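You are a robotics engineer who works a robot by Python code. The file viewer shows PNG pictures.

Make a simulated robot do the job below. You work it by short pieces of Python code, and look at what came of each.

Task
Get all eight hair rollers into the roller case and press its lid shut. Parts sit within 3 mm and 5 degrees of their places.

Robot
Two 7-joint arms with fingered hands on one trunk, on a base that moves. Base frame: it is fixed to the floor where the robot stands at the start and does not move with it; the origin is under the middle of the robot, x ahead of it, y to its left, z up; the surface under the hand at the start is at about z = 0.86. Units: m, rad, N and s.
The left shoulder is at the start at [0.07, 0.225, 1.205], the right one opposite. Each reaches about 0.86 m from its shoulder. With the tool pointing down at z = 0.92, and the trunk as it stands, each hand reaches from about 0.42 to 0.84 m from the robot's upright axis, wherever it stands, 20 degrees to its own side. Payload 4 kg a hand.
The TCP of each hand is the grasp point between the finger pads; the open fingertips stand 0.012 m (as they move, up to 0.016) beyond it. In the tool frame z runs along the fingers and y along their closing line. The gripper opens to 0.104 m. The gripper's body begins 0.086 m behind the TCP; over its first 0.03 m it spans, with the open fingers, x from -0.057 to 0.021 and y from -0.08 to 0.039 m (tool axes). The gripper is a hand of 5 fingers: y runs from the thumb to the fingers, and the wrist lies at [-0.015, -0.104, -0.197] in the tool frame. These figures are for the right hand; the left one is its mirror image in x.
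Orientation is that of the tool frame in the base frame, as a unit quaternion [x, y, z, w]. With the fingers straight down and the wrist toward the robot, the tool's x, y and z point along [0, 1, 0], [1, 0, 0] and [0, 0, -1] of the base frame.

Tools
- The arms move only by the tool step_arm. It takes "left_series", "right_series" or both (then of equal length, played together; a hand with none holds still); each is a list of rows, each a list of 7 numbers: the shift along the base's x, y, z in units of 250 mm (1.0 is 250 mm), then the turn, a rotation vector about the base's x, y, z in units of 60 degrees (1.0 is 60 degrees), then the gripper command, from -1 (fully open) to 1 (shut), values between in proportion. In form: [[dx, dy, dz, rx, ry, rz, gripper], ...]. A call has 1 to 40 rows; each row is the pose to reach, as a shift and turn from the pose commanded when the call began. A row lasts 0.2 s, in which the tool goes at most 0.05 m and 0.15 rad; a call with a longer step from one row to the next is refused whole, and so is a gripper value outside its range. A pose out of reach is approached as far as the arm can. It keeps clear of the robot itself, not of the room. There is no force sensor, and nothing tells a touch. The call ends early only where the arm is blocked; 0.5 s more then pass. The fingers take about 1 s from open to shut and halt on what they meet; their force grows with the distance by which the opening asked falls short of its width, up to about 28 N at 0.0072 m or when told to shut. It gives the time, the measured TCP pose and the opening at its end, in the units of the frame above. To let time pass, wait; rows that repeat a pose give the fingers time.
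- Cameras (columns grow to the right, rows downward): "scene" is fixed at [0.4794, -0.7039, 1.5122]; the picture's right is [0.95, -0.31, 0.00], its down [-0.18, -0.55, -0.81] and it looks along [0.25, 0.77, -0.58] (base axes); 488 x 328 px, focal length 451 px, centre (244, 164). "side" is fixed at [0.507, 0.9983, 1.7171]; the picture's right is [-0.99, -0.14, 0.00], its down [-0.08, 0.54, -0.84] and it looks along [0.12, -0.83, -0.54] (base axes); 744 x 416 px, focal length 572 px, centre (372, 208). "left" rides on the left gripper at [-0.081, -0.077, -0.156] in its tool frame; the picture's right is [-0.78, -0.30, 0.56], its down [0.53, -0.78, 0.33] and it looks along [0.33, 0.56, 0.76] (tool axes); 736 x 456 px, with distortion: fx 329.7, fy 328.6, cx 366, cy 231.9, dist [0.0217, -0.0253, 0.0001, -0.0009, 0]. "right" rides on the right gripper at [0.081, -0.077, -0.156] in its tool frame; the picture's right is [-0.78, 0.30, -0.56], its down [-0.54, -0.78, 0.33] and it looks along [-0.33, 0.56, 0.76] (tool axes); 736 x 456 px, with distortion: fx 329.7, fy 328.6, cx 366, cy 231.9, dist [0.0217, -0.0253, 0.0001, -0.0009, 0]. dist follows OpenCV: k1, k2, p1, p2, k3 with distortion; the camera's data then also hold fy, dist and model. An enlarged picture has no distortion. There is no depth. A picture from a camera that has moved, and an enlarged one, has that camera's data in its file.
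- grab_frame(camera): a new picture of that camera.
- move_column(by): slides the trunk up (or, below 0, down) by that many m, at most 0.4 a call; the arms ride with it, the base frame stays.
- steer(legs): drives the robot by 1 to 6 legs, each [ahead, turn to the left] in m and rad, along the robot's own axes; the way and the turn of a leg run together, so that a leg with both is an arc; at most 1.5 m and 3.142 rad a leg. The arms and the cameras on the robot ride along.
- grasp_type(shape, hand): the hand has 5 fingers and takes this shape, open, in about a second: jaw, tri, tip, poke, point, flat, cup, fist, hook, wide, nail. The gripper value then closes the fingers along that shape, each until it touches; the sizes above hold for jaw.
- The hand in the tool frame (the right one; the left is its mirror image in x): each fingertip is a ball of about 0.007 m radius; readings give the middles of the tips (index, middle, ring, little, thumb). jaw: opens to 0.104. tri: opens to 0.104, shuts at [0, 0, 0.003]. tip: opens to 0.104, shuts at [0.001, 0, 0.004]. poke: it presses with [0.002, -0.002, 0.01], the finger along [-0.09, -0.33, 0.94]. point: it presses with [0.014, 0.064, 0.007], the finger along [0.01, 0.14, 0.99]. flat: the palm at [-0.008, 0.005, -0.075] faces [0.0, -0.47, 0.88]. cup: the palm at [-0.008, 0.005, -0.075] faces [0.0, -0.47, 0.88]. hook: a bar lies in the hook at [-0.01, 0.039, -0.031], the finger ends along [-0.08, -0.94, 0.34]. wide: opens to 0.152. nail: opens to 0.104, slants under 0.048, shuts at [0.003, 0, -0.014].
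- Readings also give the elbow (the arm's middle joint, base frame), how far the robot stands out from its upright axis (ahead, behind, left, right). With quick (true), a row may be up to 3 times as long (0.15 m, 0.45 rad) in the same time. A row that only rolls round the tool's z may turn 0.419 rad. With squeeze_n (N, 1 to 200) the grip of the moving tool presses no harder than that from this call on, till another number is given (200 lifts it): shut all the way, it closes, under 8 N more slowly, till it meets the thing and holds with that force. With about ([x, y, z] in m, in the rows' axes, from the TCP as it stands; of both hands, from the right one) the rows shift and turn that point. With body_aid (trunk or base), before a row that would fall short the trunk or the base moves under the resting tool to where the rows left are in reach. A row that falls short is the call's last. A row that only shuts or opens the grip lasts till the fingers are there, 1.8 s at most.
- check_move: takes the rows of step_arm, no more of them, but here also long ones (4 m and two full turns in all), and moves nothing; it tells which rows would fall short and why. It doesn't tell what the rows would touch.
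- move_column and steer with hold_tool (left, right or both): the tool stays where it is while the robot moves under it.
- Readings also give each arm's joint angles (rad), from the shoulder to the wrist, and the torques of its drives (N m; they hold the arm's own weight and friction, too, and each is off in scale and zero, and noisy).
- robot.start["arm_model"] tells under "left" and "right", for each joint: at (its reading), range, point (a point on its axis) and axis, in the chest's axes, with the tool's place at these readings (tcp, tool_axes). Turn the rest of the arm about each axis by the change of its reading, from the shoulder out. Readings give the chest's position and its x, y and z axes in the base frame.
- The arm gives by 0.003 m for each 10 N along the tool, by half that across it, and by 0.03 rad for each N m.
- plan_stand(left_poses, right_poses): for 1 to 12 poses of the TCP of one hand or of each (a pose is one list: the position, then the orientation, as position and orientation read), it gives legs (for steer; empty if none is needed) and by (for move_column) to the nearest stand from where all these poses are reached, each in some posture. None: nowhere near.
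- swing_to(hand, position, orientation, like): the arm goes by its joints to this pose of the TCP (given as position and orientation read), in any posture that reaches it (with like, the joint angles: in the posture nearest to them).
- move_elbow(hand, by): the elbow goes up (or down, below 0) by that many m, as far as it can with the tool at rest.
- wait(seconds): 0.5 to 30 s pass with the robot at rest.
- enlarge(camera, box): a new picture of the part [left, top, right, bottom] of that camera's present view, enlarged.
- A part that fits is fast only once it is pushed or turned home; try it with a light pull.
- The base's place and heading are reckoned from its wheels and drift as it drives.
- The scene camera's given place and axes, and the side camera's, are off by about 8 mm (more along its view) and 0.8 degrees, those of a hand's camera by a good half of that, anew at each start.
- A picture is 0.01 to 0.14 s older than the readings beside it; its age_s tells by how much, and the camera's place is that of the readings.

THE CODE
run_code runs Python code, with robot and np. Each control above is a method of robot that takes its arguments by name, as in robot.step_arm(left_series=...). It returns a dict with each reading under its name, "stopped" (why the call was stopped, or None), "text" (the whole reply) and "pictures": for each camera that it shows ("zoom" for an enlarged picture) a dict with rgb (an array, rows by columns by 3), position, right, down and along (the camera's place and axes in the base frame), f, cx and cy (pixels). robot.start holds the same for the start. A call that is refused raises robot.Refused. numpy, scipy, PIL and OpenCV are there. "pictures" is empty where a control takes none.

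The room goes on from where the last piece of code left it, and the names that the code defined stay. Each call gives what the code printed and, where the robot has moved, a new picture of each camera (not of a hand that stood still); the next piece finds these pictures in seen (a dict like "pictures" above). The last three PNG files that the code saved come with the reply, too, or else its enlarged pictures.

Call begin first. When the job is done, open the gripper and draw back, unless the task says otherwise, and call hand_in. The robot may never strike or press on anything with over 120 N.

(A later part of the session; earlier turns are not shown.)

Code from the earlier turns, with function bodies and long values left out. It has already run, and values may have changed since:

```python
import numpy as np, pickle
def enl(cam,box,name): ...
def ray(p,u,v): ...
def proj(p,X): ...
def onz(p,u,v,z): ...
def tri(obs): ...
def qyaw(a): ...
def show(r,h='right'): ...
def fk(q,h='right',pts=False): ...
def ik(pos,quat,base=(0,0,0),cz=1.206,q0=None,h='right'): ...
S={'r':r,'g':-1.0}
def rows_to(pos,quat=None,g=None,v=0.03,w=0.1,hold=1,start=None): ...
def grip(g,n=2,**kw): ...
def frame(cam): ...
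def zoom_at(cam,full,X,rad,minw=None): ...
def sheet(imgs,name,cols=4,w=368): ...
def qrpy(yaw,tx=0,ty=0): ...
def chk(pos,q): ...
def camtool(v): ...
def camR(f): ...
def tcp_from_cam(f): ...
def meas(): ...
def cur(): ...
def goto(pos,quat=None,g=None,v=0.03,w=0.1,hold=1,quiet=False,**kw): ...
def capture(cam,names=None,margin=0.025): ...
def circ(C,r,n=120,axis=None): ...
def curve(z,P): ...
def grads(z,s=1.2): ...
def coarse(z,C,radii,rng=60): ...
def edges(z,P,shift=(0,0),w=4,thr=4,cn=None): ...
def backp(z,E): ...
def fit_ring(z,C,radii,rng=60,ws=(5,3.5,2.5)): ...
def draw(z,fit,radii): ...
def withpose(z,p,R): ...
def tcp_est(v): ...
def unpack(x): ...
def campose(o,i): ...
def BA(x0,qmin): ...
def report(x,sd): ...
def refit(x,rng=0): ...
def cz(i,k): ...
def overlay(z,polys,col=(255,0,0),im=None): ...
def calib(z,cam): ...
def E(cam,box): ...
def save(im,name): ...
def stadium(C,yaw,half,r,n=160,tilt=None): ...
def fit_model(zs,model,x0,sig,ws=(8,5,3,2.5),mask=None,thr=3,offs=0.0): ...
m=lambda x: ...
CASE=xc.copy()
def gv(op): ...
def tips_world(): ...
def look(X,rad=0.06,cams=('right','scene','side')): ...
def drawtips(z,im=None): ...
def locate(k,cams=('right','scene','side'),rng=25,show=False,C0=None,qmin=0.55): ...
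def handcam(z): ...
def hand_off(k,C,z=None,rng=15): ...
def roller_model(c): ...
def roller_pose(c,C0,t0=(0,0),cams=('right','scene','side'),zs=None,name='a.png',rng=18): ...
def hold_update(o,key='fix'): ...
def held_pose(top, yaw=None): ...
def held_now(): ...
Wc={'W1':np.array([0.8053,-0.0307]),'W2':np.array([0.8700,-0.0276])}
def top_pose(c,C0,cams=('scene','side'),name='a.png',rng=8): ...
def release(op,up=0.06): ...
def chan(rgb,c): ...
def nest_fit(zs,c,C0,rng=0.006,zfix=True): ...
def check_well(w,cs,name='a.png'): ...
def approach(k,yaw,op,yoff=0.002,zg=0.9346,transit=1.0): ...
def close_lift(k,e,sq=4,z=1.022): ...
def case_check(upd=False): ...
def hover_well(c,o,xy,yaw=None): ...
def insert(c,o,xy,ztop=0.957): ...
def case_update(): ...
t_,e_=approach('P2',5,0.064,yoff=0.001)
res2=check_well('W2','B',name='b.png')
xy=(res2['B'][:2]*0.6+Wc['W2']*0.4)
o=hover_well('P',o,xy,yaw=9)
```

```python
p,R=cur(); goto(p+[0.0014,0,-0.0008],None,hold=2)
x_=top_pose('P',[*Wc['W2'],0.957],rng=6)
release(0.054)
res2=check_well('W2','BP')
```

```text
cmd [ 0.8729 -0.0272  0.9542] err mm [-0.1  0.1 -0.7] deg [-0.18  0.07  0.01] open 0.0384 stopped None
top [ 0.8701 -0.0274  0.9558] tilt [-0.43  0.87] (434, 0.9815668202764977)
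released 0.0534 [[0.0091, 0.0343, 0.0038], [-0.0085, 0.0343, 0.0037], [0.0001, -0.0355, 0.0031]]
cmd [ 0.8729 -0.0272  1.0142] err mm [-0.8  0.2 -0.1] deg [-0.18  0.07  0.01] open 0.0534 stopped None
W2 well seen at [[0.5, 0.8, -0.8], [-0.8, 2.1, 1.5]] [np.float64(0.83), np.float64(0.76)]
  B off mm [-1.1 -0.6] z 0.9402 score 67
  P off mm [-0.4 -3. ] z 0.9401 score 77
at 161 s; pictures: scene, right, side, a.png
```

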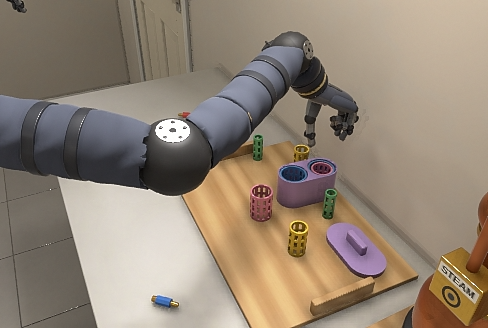

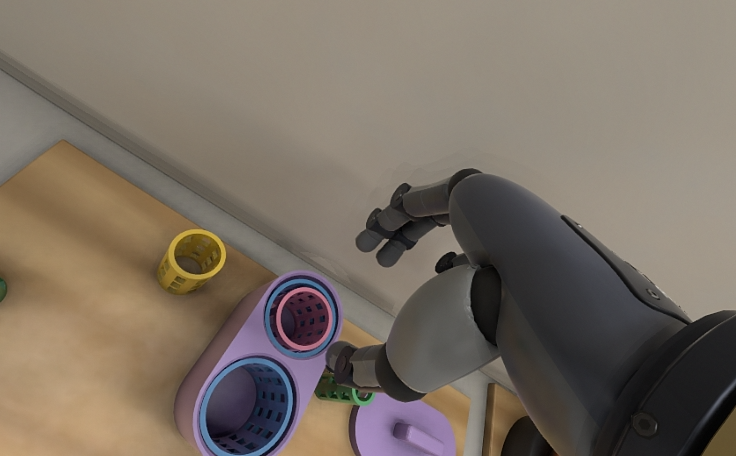

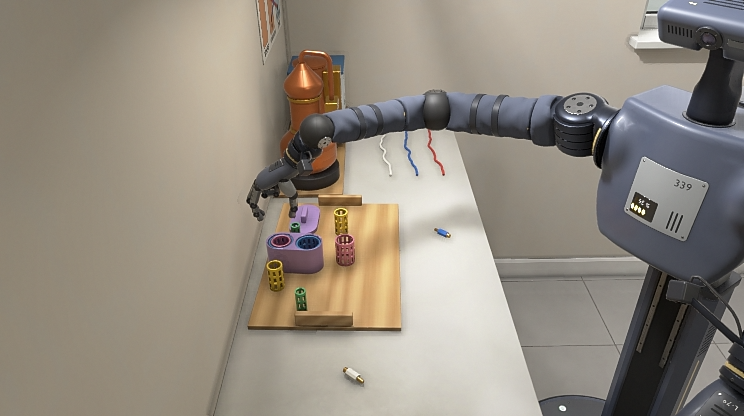

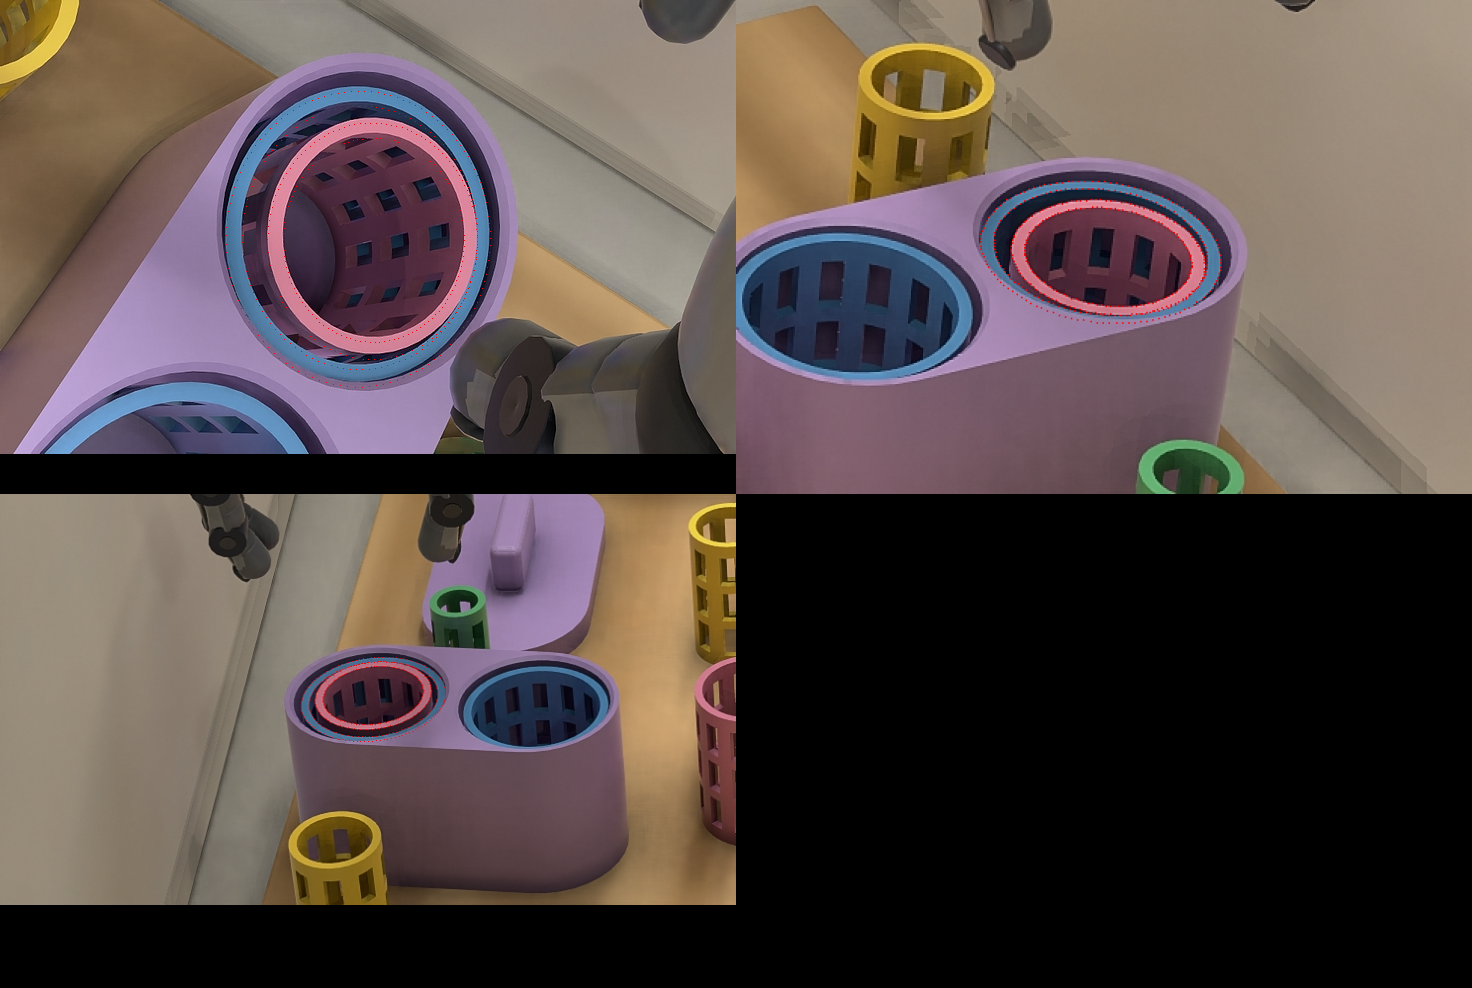

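```python
assert chk([0.726,-0.06,1.022],qrpy(-25))
t_,e_=approach('P1',-25,0.062,yoff=0.001)
print(S['r']['right_joint angles'])
```

```text
cmd [ 0.7261 -0.0598  1.    ] err mm [-0.2 -1.   0.8] deg [-0.06  0.1  -0.  ] open 0.0605 stopped None
cmd [ 0.7261 -0.0598  0.958 ] err mm [-1.2  0.7  1.4] deg [-0.12  0.19 -0.07] open 0.0605 stopped None
P1 [ 0.7251 -0.0592  0.9361] | right d=(-0.2,0.7) q0.99 scene d=(-0.0,-0.0) q0.95 side d=(-0.0,-0.0) q0.93
true hand - cmd (mm) [-0.27  0.34  1.13] q 0.99
cmd [ 0.7262 -0.0601  0.9339] err mm [-0.7 -1.6  0.4] deg [-0.12  0.19 -0.07] open 0.0605 stopped None
true hand - cmd (mm) [ 0.14 -0.64  0.43] q 0.94
hand - wanted (mm) [ 0.3 -0.9 -0.3]
[1.026, 1.405, -1.258, 1.876, 0.775, -1.473, 1.751]
at 167 s; pictures: scene, right, side, a.png
```

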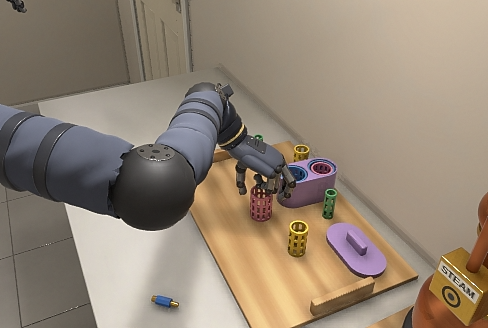

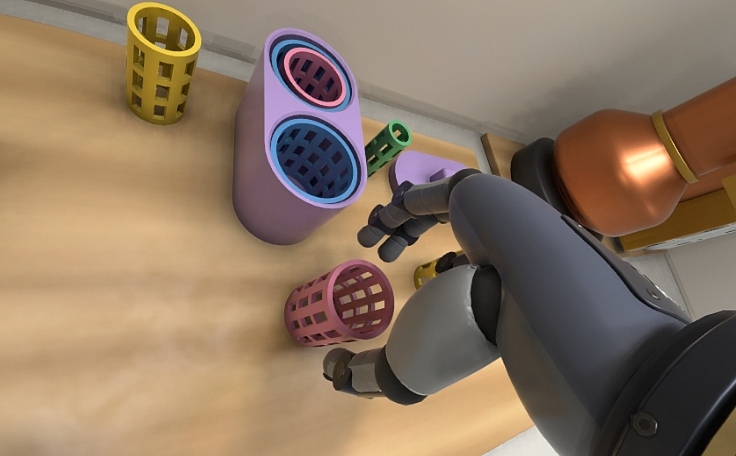

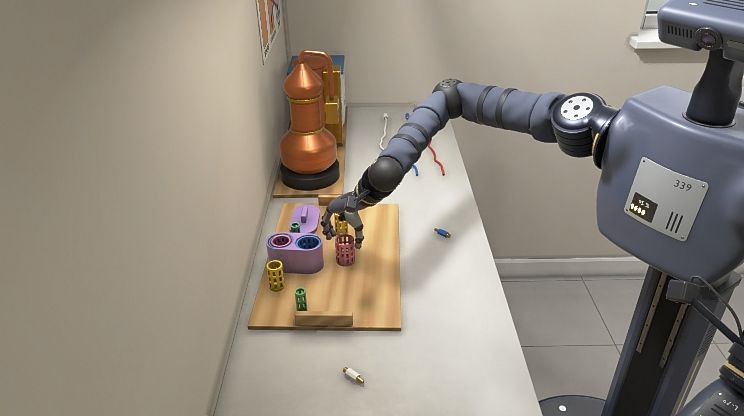

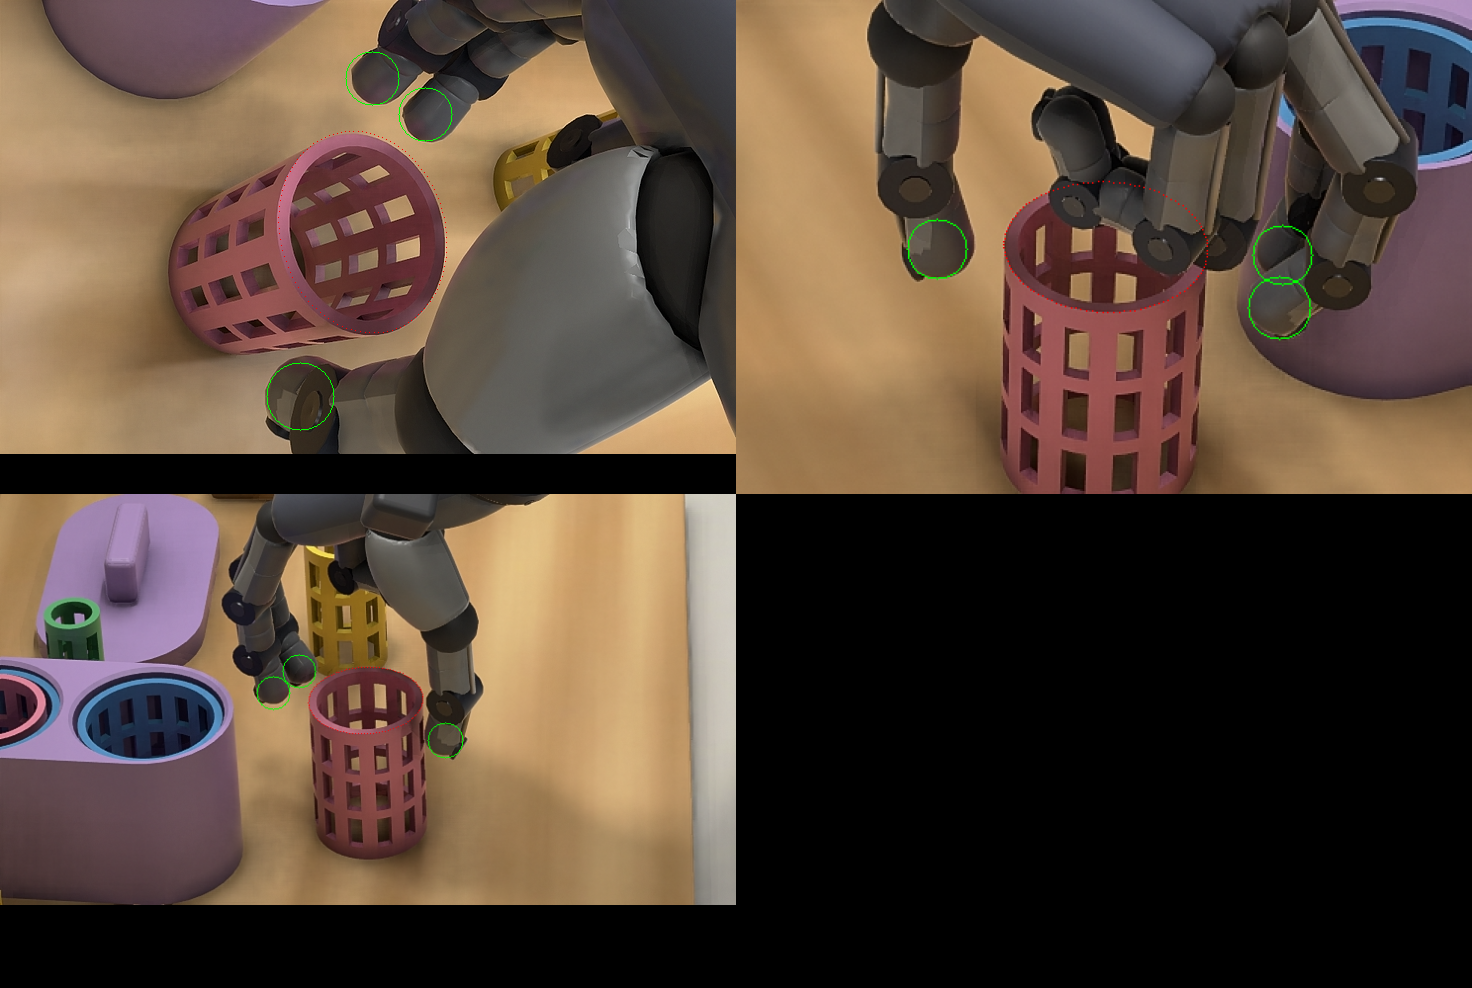

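```python
o=close_lift('P1',e_,sq=3)
res1=check_well('W1','B',name='b.png')
xy=(res1['B'][:2]*0.5+Wc['W1']*0.5)
o=hover_well('P',o,xy,yaw=9)
assert np.linalg.norm(o['bot'][:2]-xy)<0.003
x_=insert('P',o,xy,0.9565)
```

```text
cmd [ 0.726  -0.0594  0.9341] err mm [-1.3 -0.4  0.1] deg [-0.12  0.19 -0.07] open 0.0605 stopped None
grip 1 open 0.0395 tips [[0.0093, 0.0253, 0.0043], [-0.0074, 0.0265, 0.0043], [-0.0004, -0.0292, 0.0029]] None
cmd [ 0.726  -0.0594  1.022 ] err mm [-0.1 -0.6  0.9] deg [-0.03  0.25 -0.07] open 0.0393 stopped None
[[0.0093, 0.0253, 0.0043], [-0.0074, 0.0265, 0.0043], [0.0003, -0.0296, 0.0025]]
hand cam: top [ 0.7246 -0.0593  1.0241] tilt deg [-0.07 -0.53] (278, 0.935251798561151) in tool mm [-0.5 -1.2 -2.1]
fixed   : top [ 0.7245 -0.0595  1.0246] tilt deg [-0.16 -0.35] (488, 0.9631147540983607) bottom [ 0.7249 -0.0596  0.963 ]
W1 well seen at [[-0.7, -1.3, 1.1], [-0.1, 0.4, 0.2]] [np.float64(0.83), np.float64(0.8)]
  B off mm [-0.5  0.6] z 0.9402 score 70
cmd [ 0.8058 -0.0297  1.0219] err mm [-0.4  0.3  0.3] deg [-0.12 -0.01  0.08] open 0.0393 stopped None
cmd [ 0.8058 -0.0297  1.0089] err mm [-2.7  0.6 -1. ] deg [-0.04 -0.09 -0.08] open 0.0393 stopped None
hand cam: top [ 0.8046 -0.0304  1.011 ] tilt deg [0.02 0.04] (283, 0.9540636042402827) in tool mm [-0.4 -1.3 -2.1]
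fixed   : top [ 0.8034 -0.0298  1.0113] tilt deg [-0.08 -0.13] (552, 0.9764492753623188) bottom [ 0.8035 -0.0299  0.9497]
case moved mm [0. 0. 0.] deg -0.01 (279, 0.992831541218638)
cmd [ 0.8071 -0.0304  1.0055] err mm [-0.2  0.6  0.8] deg [-0.11 -0.22 -0.08] open 0.0393 stopped None
cmd [ 0.8071 -0.0304  0.9895] err mm [-1.1  0.8  1.1] deg [-0.11 -0.22 -0.08] open 0.0393 stopped None
top [ 0.8048 -0.0306  0.9926] tilt [-0.07 -0.14] (439, 0.9886104783599089)
 corr [-0.2  0.2 -0.6]
cmd [ 0.807  -0.0302  0.9576] err mm [-0.5  1.3 -0.3] deg [-0.11 -0.22 -0.08] open 0.0393 stopped None
top [ 0.8053 -0.0303  0.9605] tilt [-0.08 -0.14] (446, 0.9955156950672646)
 corr [-0.6 -0.1 -0. ]
cmd [ 0.8064 -0.0303  0.9535] err mm [ 1.3  0.2 -0.5] deg [-0.11 -0.22 -0.08] open 0.0393 stopped None
top [ 0.8059 -0.0305  0.9558] tilt [-0.07 -0.11] (452, 0.9889380530973452)
 final off [ 1.2 -0.1 -0.7]
at 181 s; pictures: scene, right, side, b.png, a.png
```

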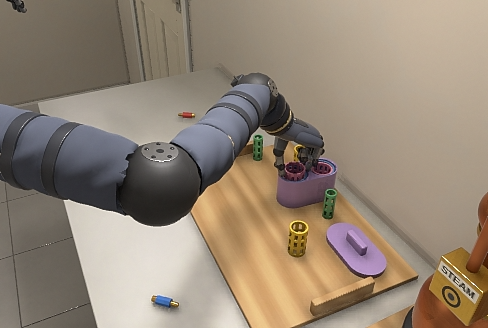

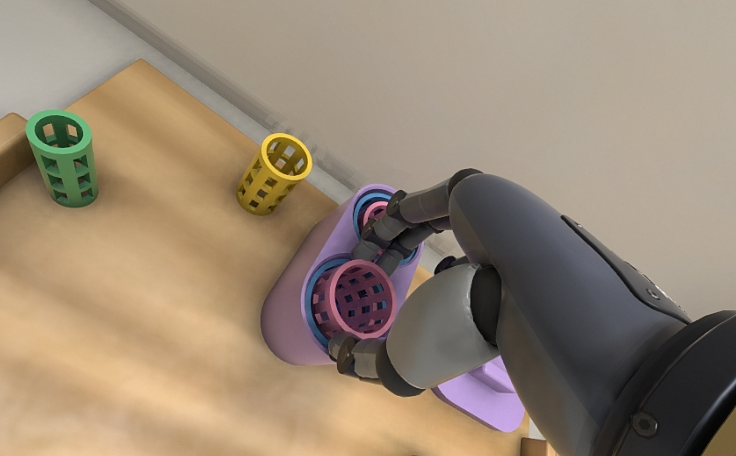

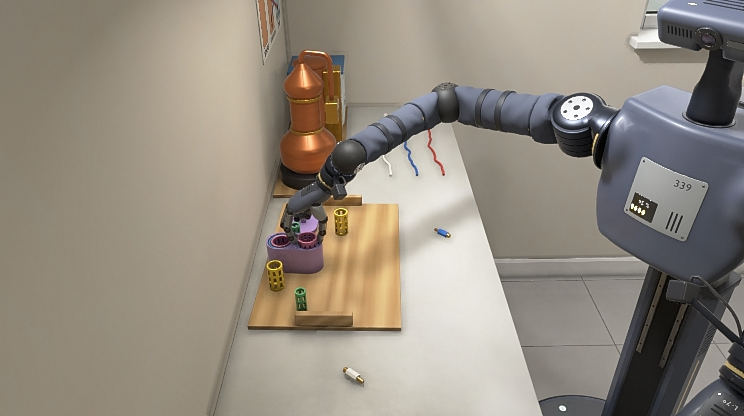

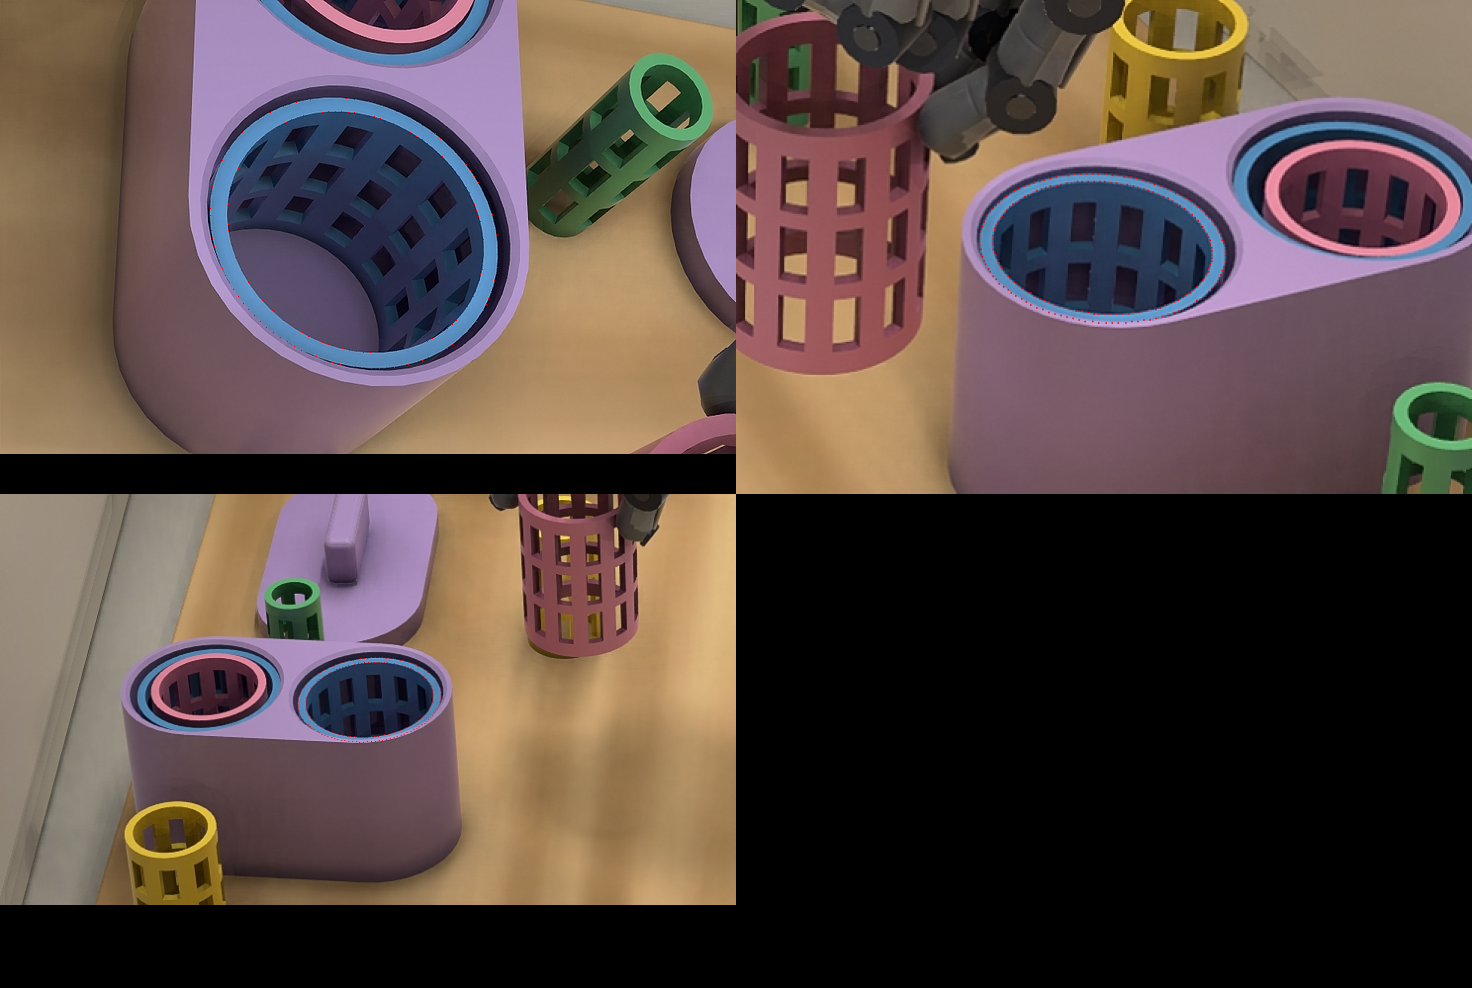

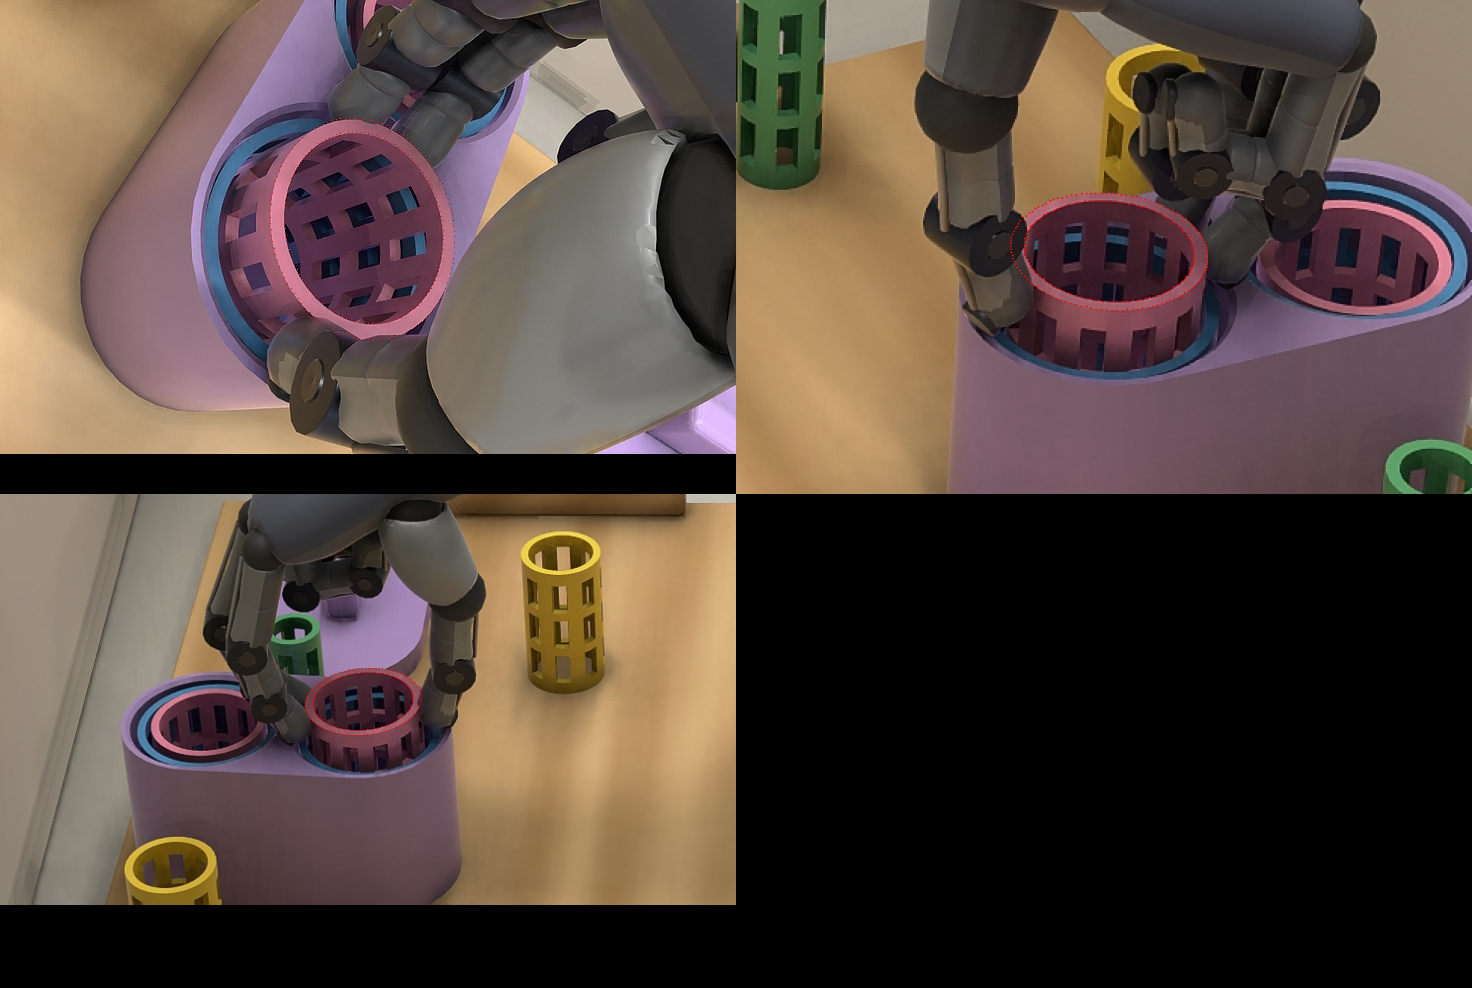

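```python
def release2(op,up=0.06):
    r=robot.step_arm(right_series=[[0,0,0,0,0,0,gv(op)]]*3); S['r']=r; S['g']=gv(op); print('released',r['right_opening'],np.array(r['right_fingertips'])[[0,1,4]].tolist())
    if up:
        p,R=cur(); goto(p+[0,0,up],None,v=0.015,hold=2)
release2(0.058)
res1=check_well('W1','BP')
```

```text
released 0.0582 [[0.0083, 0.0354, 0.004], [-0.0077, 0.0363, 0.0035], [-0.0003, -0.0384, 0.0024]]
cmd [ 0.8064 -0.0303  1.0135] err mm [-0.1 -0.   0.8] deg [-0.06  0.19 -0.08] open 0.0582 stopped None
W1 well seen at [[-0.1, -0.2, 0.2], [-0.3, 0.9, 0.6]] [np.float64(0.95), np.float64(0.82)]
  B off mm [-0.5  0.6] z 0.9402 score 71
  P off mm [1.  0.1] z 0.9401 score 77
at 185 s; pictures: scene, right, side, a.png
```

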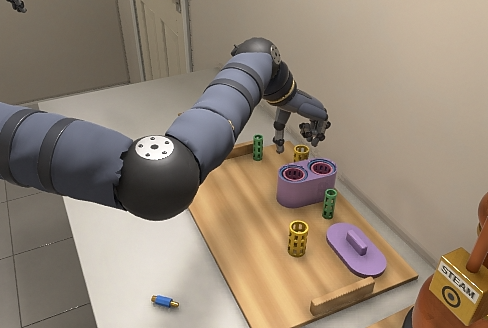

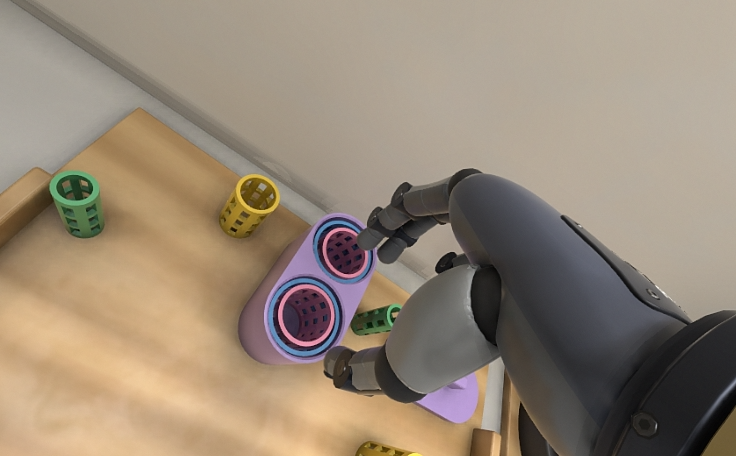

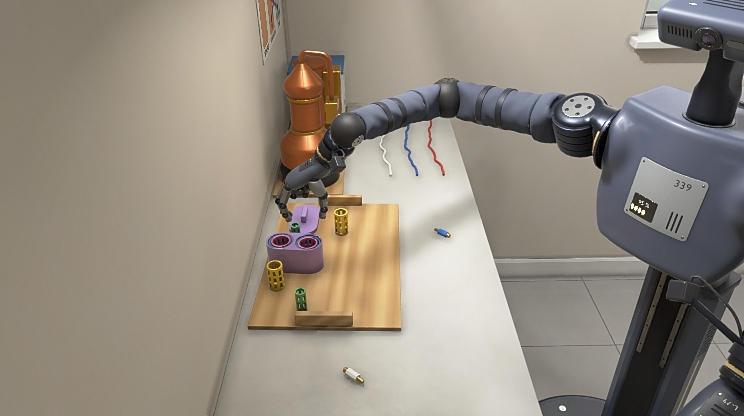

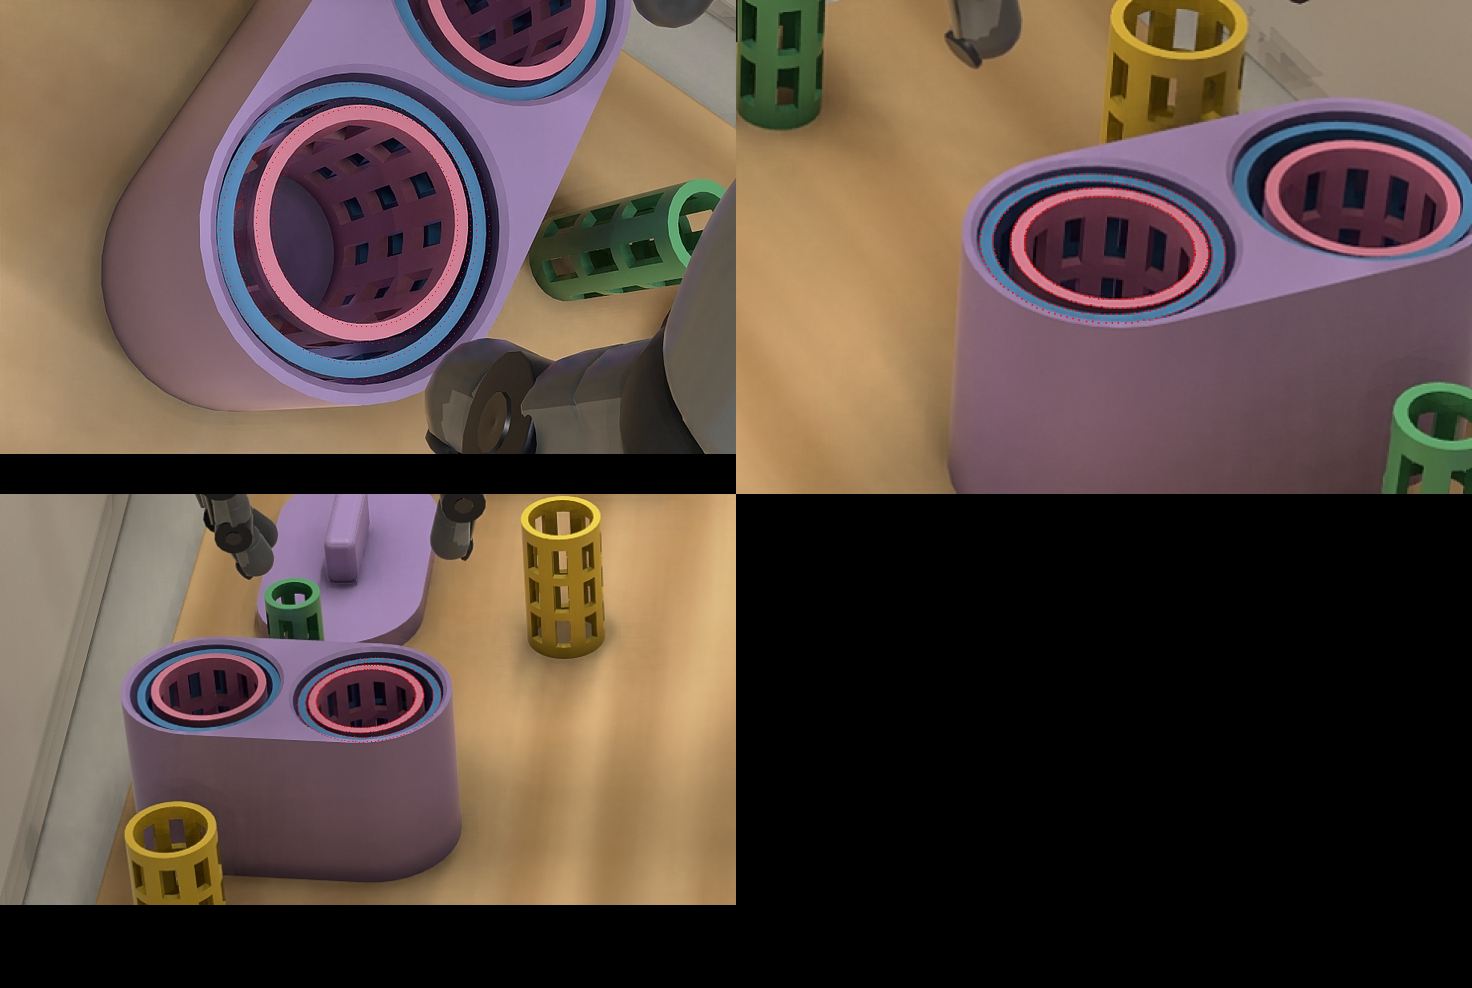

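```python
t_,e_=approach('Y2',5,0.052,yoff=0.001)
assert np.linalg.norm(e_)<0.0025
o=close_lift('Y2',e_,sq=3)
```

```text
cmd [ 0.7573 -0.1737  1.    ] err mm [ 0.6 -0.   0.3] deg [-0.01  0.16 -0.38] open 0.0515 stopped None
cmd [ 0.7573 -0.1737  0.958 ] err mm [-1.6  1.1  0.7] deg [-0.01  0.16 -0.38] open 0.0515 stopped None
Y2 [ 0.7563 -0.174   0.9361] | right d=(0.2,-0.7) q0.98 scene d=(-0.0,-0.0) q0.97 side d=(-0.1,0.0) q0.87
true hand - cmd (mm) [-0.65  0.72  0.26] q 0.98
cmd [ 0.7577 -0.1742  0.9339] err mm [0.1 0.2 0.7] deg [-0.09  0.24 -0.38] open 0.0515 stopped None
true hand - cmd (mm) [-0.25  0.33  0.57] q 0.98
hand - wanted (mm) [ 0.2 -0.2 -0.1]
grip 1 open 0.0266 tips [[0.0077, 0.021, 0.0028], [-0.0085, 0.0208, 0.0036], [-0.0003, -0.0233, 0.0029]] None
cmd [ 0.7577 -0.1742  1.022 ] err mm [ 1.4 -0.7  0.6] deg [-0.01  0.16 -0.38] open 0.0257 stopped None
[[0.0087, 0.02, 0.0039], [-0.009, 0.02, 0.0036], [0.001, -0.0224, 0.0029]]
hand cam: top [ 0.7575 -0.1741  1.0235] tilt deg [-0.57  0.87] (274, 0.948905109489051) in tool mm [ 0.1 -0.2 -1.5]
fixed   : top [ 0.7577 -0.1741  1.0241] tilt deg [-0.64  1.07] (556, 0.9910071942446043) bottom [ 0.7565 -0.1748  0.9625]
at 196 s; pictures: scene, right, side, a.png
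```

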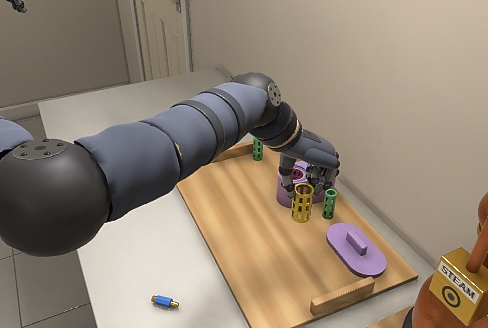

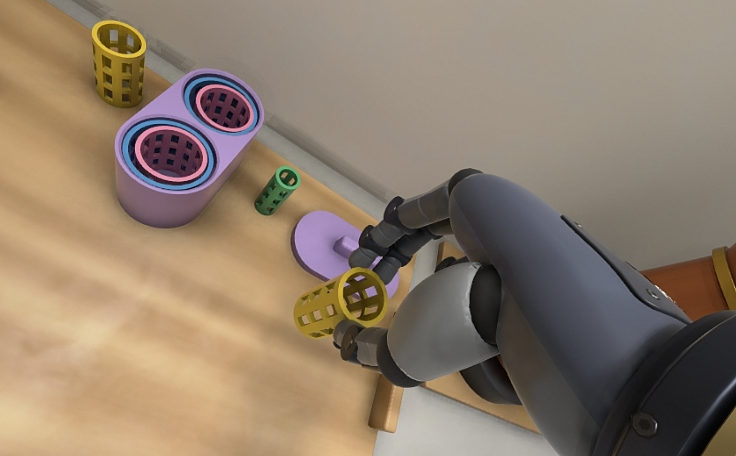

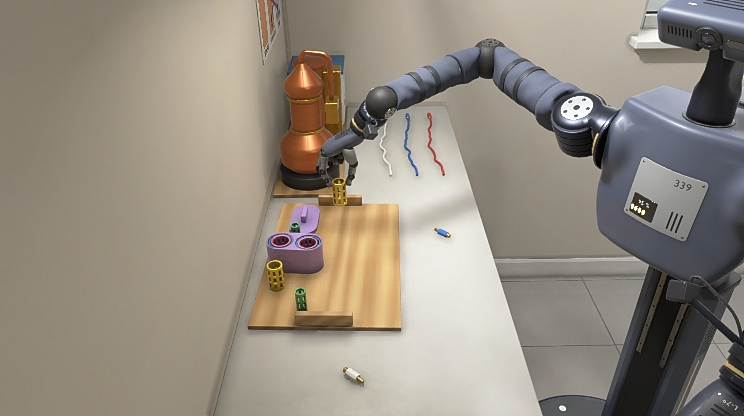

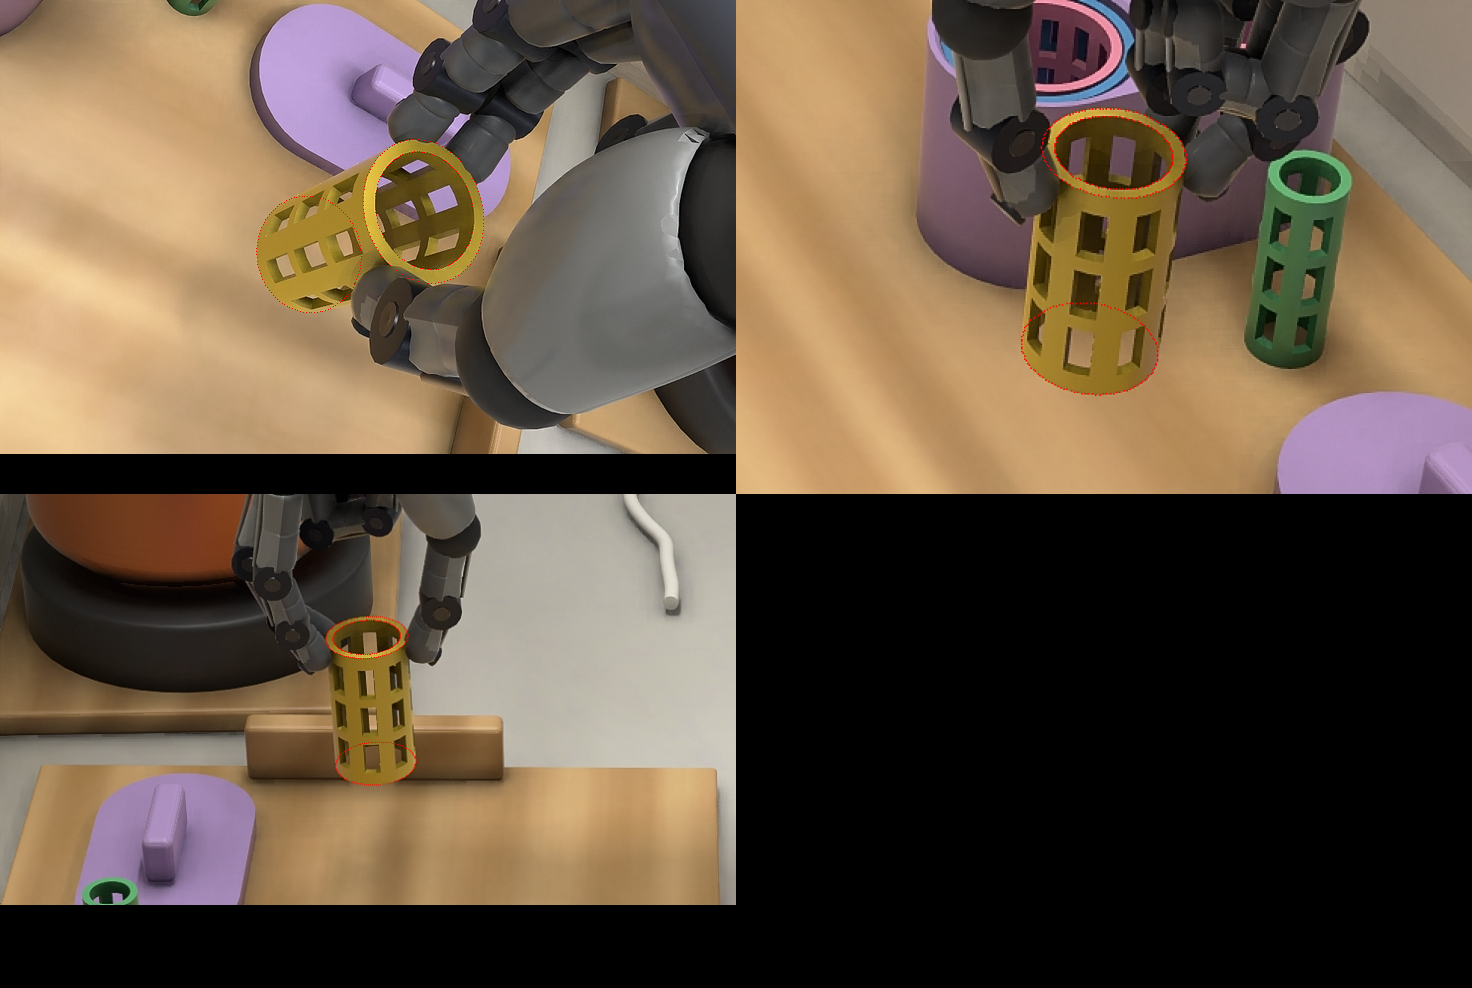

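```python
xy=res2['P'][:2]+[0,0.0004]
o=hover_well('Y',o,xy,yaw=9)
assert np.linalg.norm(o['bot'][:2]-xy)<0.003
x_=insert('Y',o,xy,0.9568)
p,R=cur(); d=Wc['W2']+[-0.0003,0.0024]-x_[:2]; print(d)
goto(p+np.r_[d,0],None,v=0.001,hold=2)
x_=top_pose('Y',np.r_[x_[:2]+d,x_[2]],rng=6)
_=check_well('W2','BP')
```

```text
cmd [ 0.8695 -0.03    1.0225] err mm [0.5 2.1 0.5] deg [ 0.18 -0.16 -0.08] open 0.0257 stopped None
cmd [ 0.8695 -0.03    1.0095] err mm [ 0.1 -0.8  0.2] deg [ 0.18 -0.16 -0.08] open 0.0257 stopped None
hand cam: top [ 0.8692 -0.0299  1.011 ] tilt deg [-0.04  0.03] (282, 0.9468085106382979) in tool mm [ 0.1 -0.2 -1.5]
fixed   : top [ 0.8688 -0.0301  1.0114] tilt deg [-0.01 -0.17] (553, 0.9801084990958409) bottom [ 0.8689 -0.0301  0.9498]
case moved mm [-0.  0.  0.] deg -0.00 (293, 0.9965870307167235)
cmd [ 0.87   -0.0299  1.0061] err mm [ 0.6 -0.9  1.2] deg [ 0.17 -0.34 -0.08] open 0.0257 stopped None
cmd [ 0.87   -0.0299  0.9901] err mm [-1.3 -0.4  1.5] deg [ 0.17 -0.34 -0.08] open 0.0257 stopped None
top [ 0.8687 -0.0295  0.9929] tilt [ 0.07 -0.13] (445, 0.9707865168539326)
 corr [ 0.6 -0.5 -0.9]
cmd [ 0.8704 -0.0303  0.9582] err mm [0.1 0.3 0.6] deg [ 0.2   0.23 -0.07] open 0.0257 stopped None
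top [ 0.8697 -0.0295  0.9606] tilt [0.14 0.44] (451, 0.9645232815964523)
 corr [-0.4 -0.4  0.2]
cmd [ 0.8701 -0.0306  0.9543] err mm [-0.8  0.   0.9] deg [ 0.22  0.07 -0.08] open 0.0257 stopped None
top [ 0.8698 -0.0304  0.9565] tilt [0.16 0.38] (453, 0.9757174392935982)
 final off [ 0.5 -0.5 -0.3]
[-0.0004  0.0055]
cmd [ 0.8697 -0.0251  0.9543] err mm [-1.  -0.6 -0.3] deg [ 0.2   0.23 -0.07] open 0.0257 stopped None
top [ 0.8692 -0.0252  0.9561] tilt [0.03 0.31] (454, 0.973568281938326)
W2 well seen at [[-1.0, -1.6, 1.6], [-2.0, 5.4, 4.4]] [np.float64(0.32), np.float64(0.45)]
  B off mm [-1.1 -0.5] z 0.9402 score 22
  P off mm [-0.7 -0.9] z 0.9400 score 22
at 208 s; pictures: scene, right, side, a.png
```

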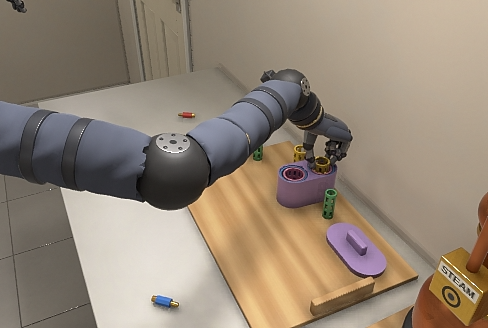

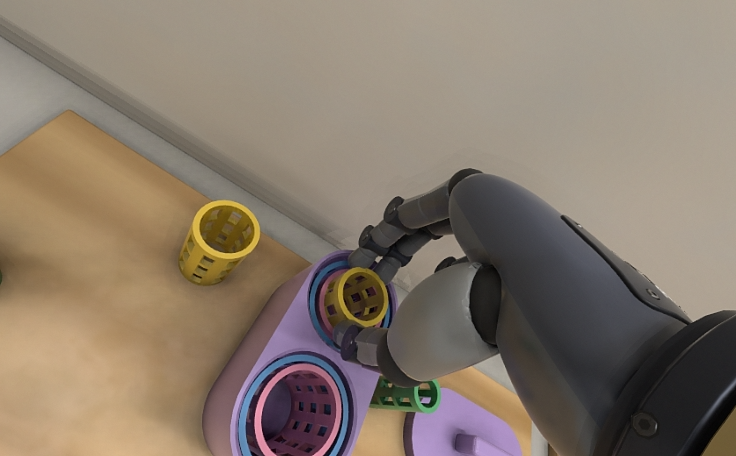

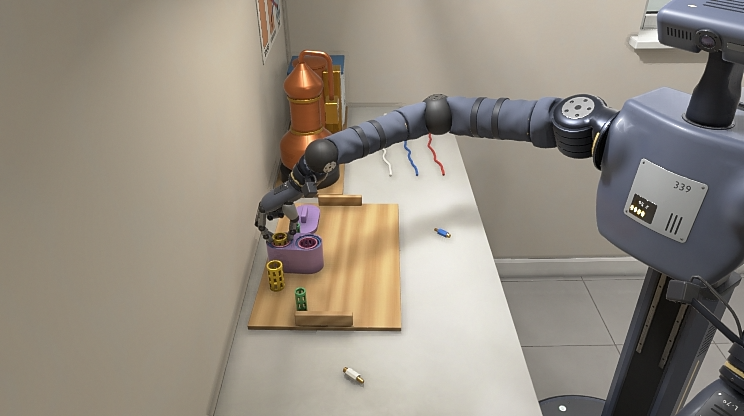

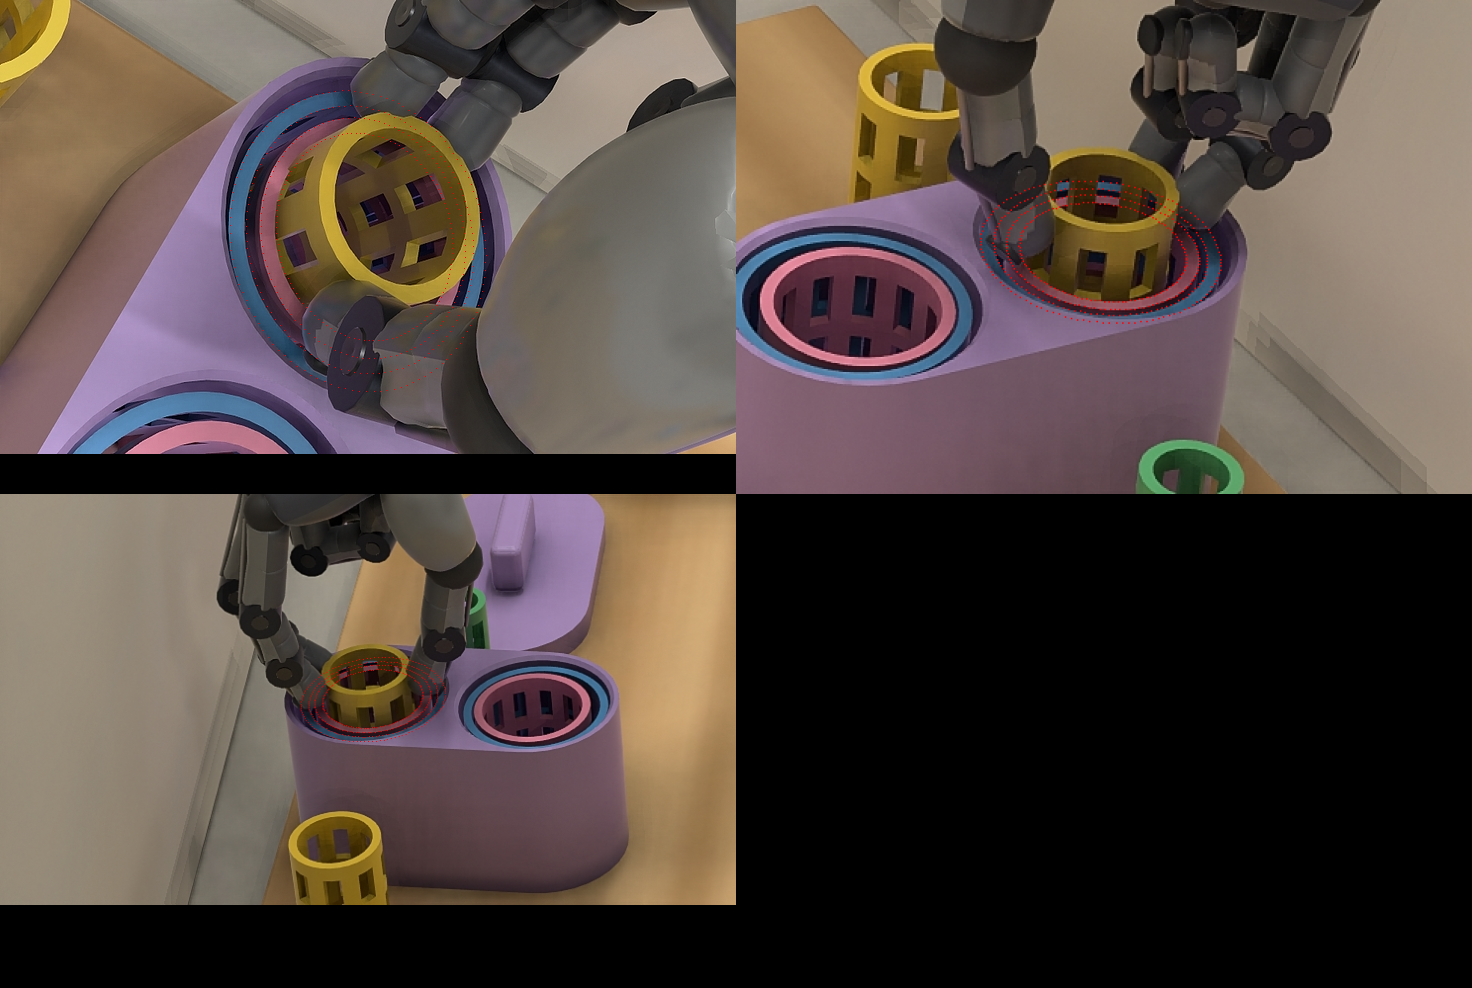

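```python
def settle(c,x_,xy,z=0.9555,n=2):
    for i in range(n):
        d=np.r_[xy,z]-x_[:3]
        if np.linalg.norm(d[:2])<0.0006 and abs(d[2])<0.0012: break
        p,R=cur(); goto(p+d*0.9,None,v=0.002,hold=2); x_=top_pose(c,x_[:3]+d*0.9,rng=6)
    print('off',((x_[:3]-np.r_[xy,z])*1000).round(1)); return x_
x_=settle('Y',x_,Wc['W2']+[-0.0002,-0.0003])
release2(0.047)
res2=check_well('W2','BPY')
```

```text
cmd [ 0.8698 -0.0273  0.9537] err mm [ 0.4 -0.2  1.3] deg [ 0.2   0.23 -0.07] open 0.0257 stopped None
top [ 0.869  -0.0271  0.9557] tilt [0.13 0.3 ] (451, 0.9689578713968958)
cmd [ 0.8702 -0.0278  0.9536] err mm [-0.   0.1  1.4] deg [ 0.2   0.23 -0.07] open 0.0256 stopped None
top [ 0.8691 -0.0276  0.9557] tilt [0.19 0.43] (441, 0.9795918367346939)
off [-0.3  0.   0.2]
released 0.0461 [[0.0085, 0.0309, 0.0043], [-0.01, 0.0304, 0.0032], [-0.0002, -0.0321, 0.0026]]
cmd [ 0.8702 -0.0278  1.0136] err mm [-1.1 -0.1  1.3] deg [ 0.22  0.07 -0.08] open 0.046 stopped None
W2 well seen at [[-0.3, -0.5, 0.3], [-0.7, 1.8, 1.3]] [np.float64(0.8), np.float64(0.78)]
  B off mm [-1.1 -0.5] z 0.9401 score 65
  P off mm [-0.8 -1. ] z 0.9401 score 77
  Y off mm [-0.6 -1.8] z 0.9400 score 79
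at 213 s; pictures: scene, right, side, a.png
```

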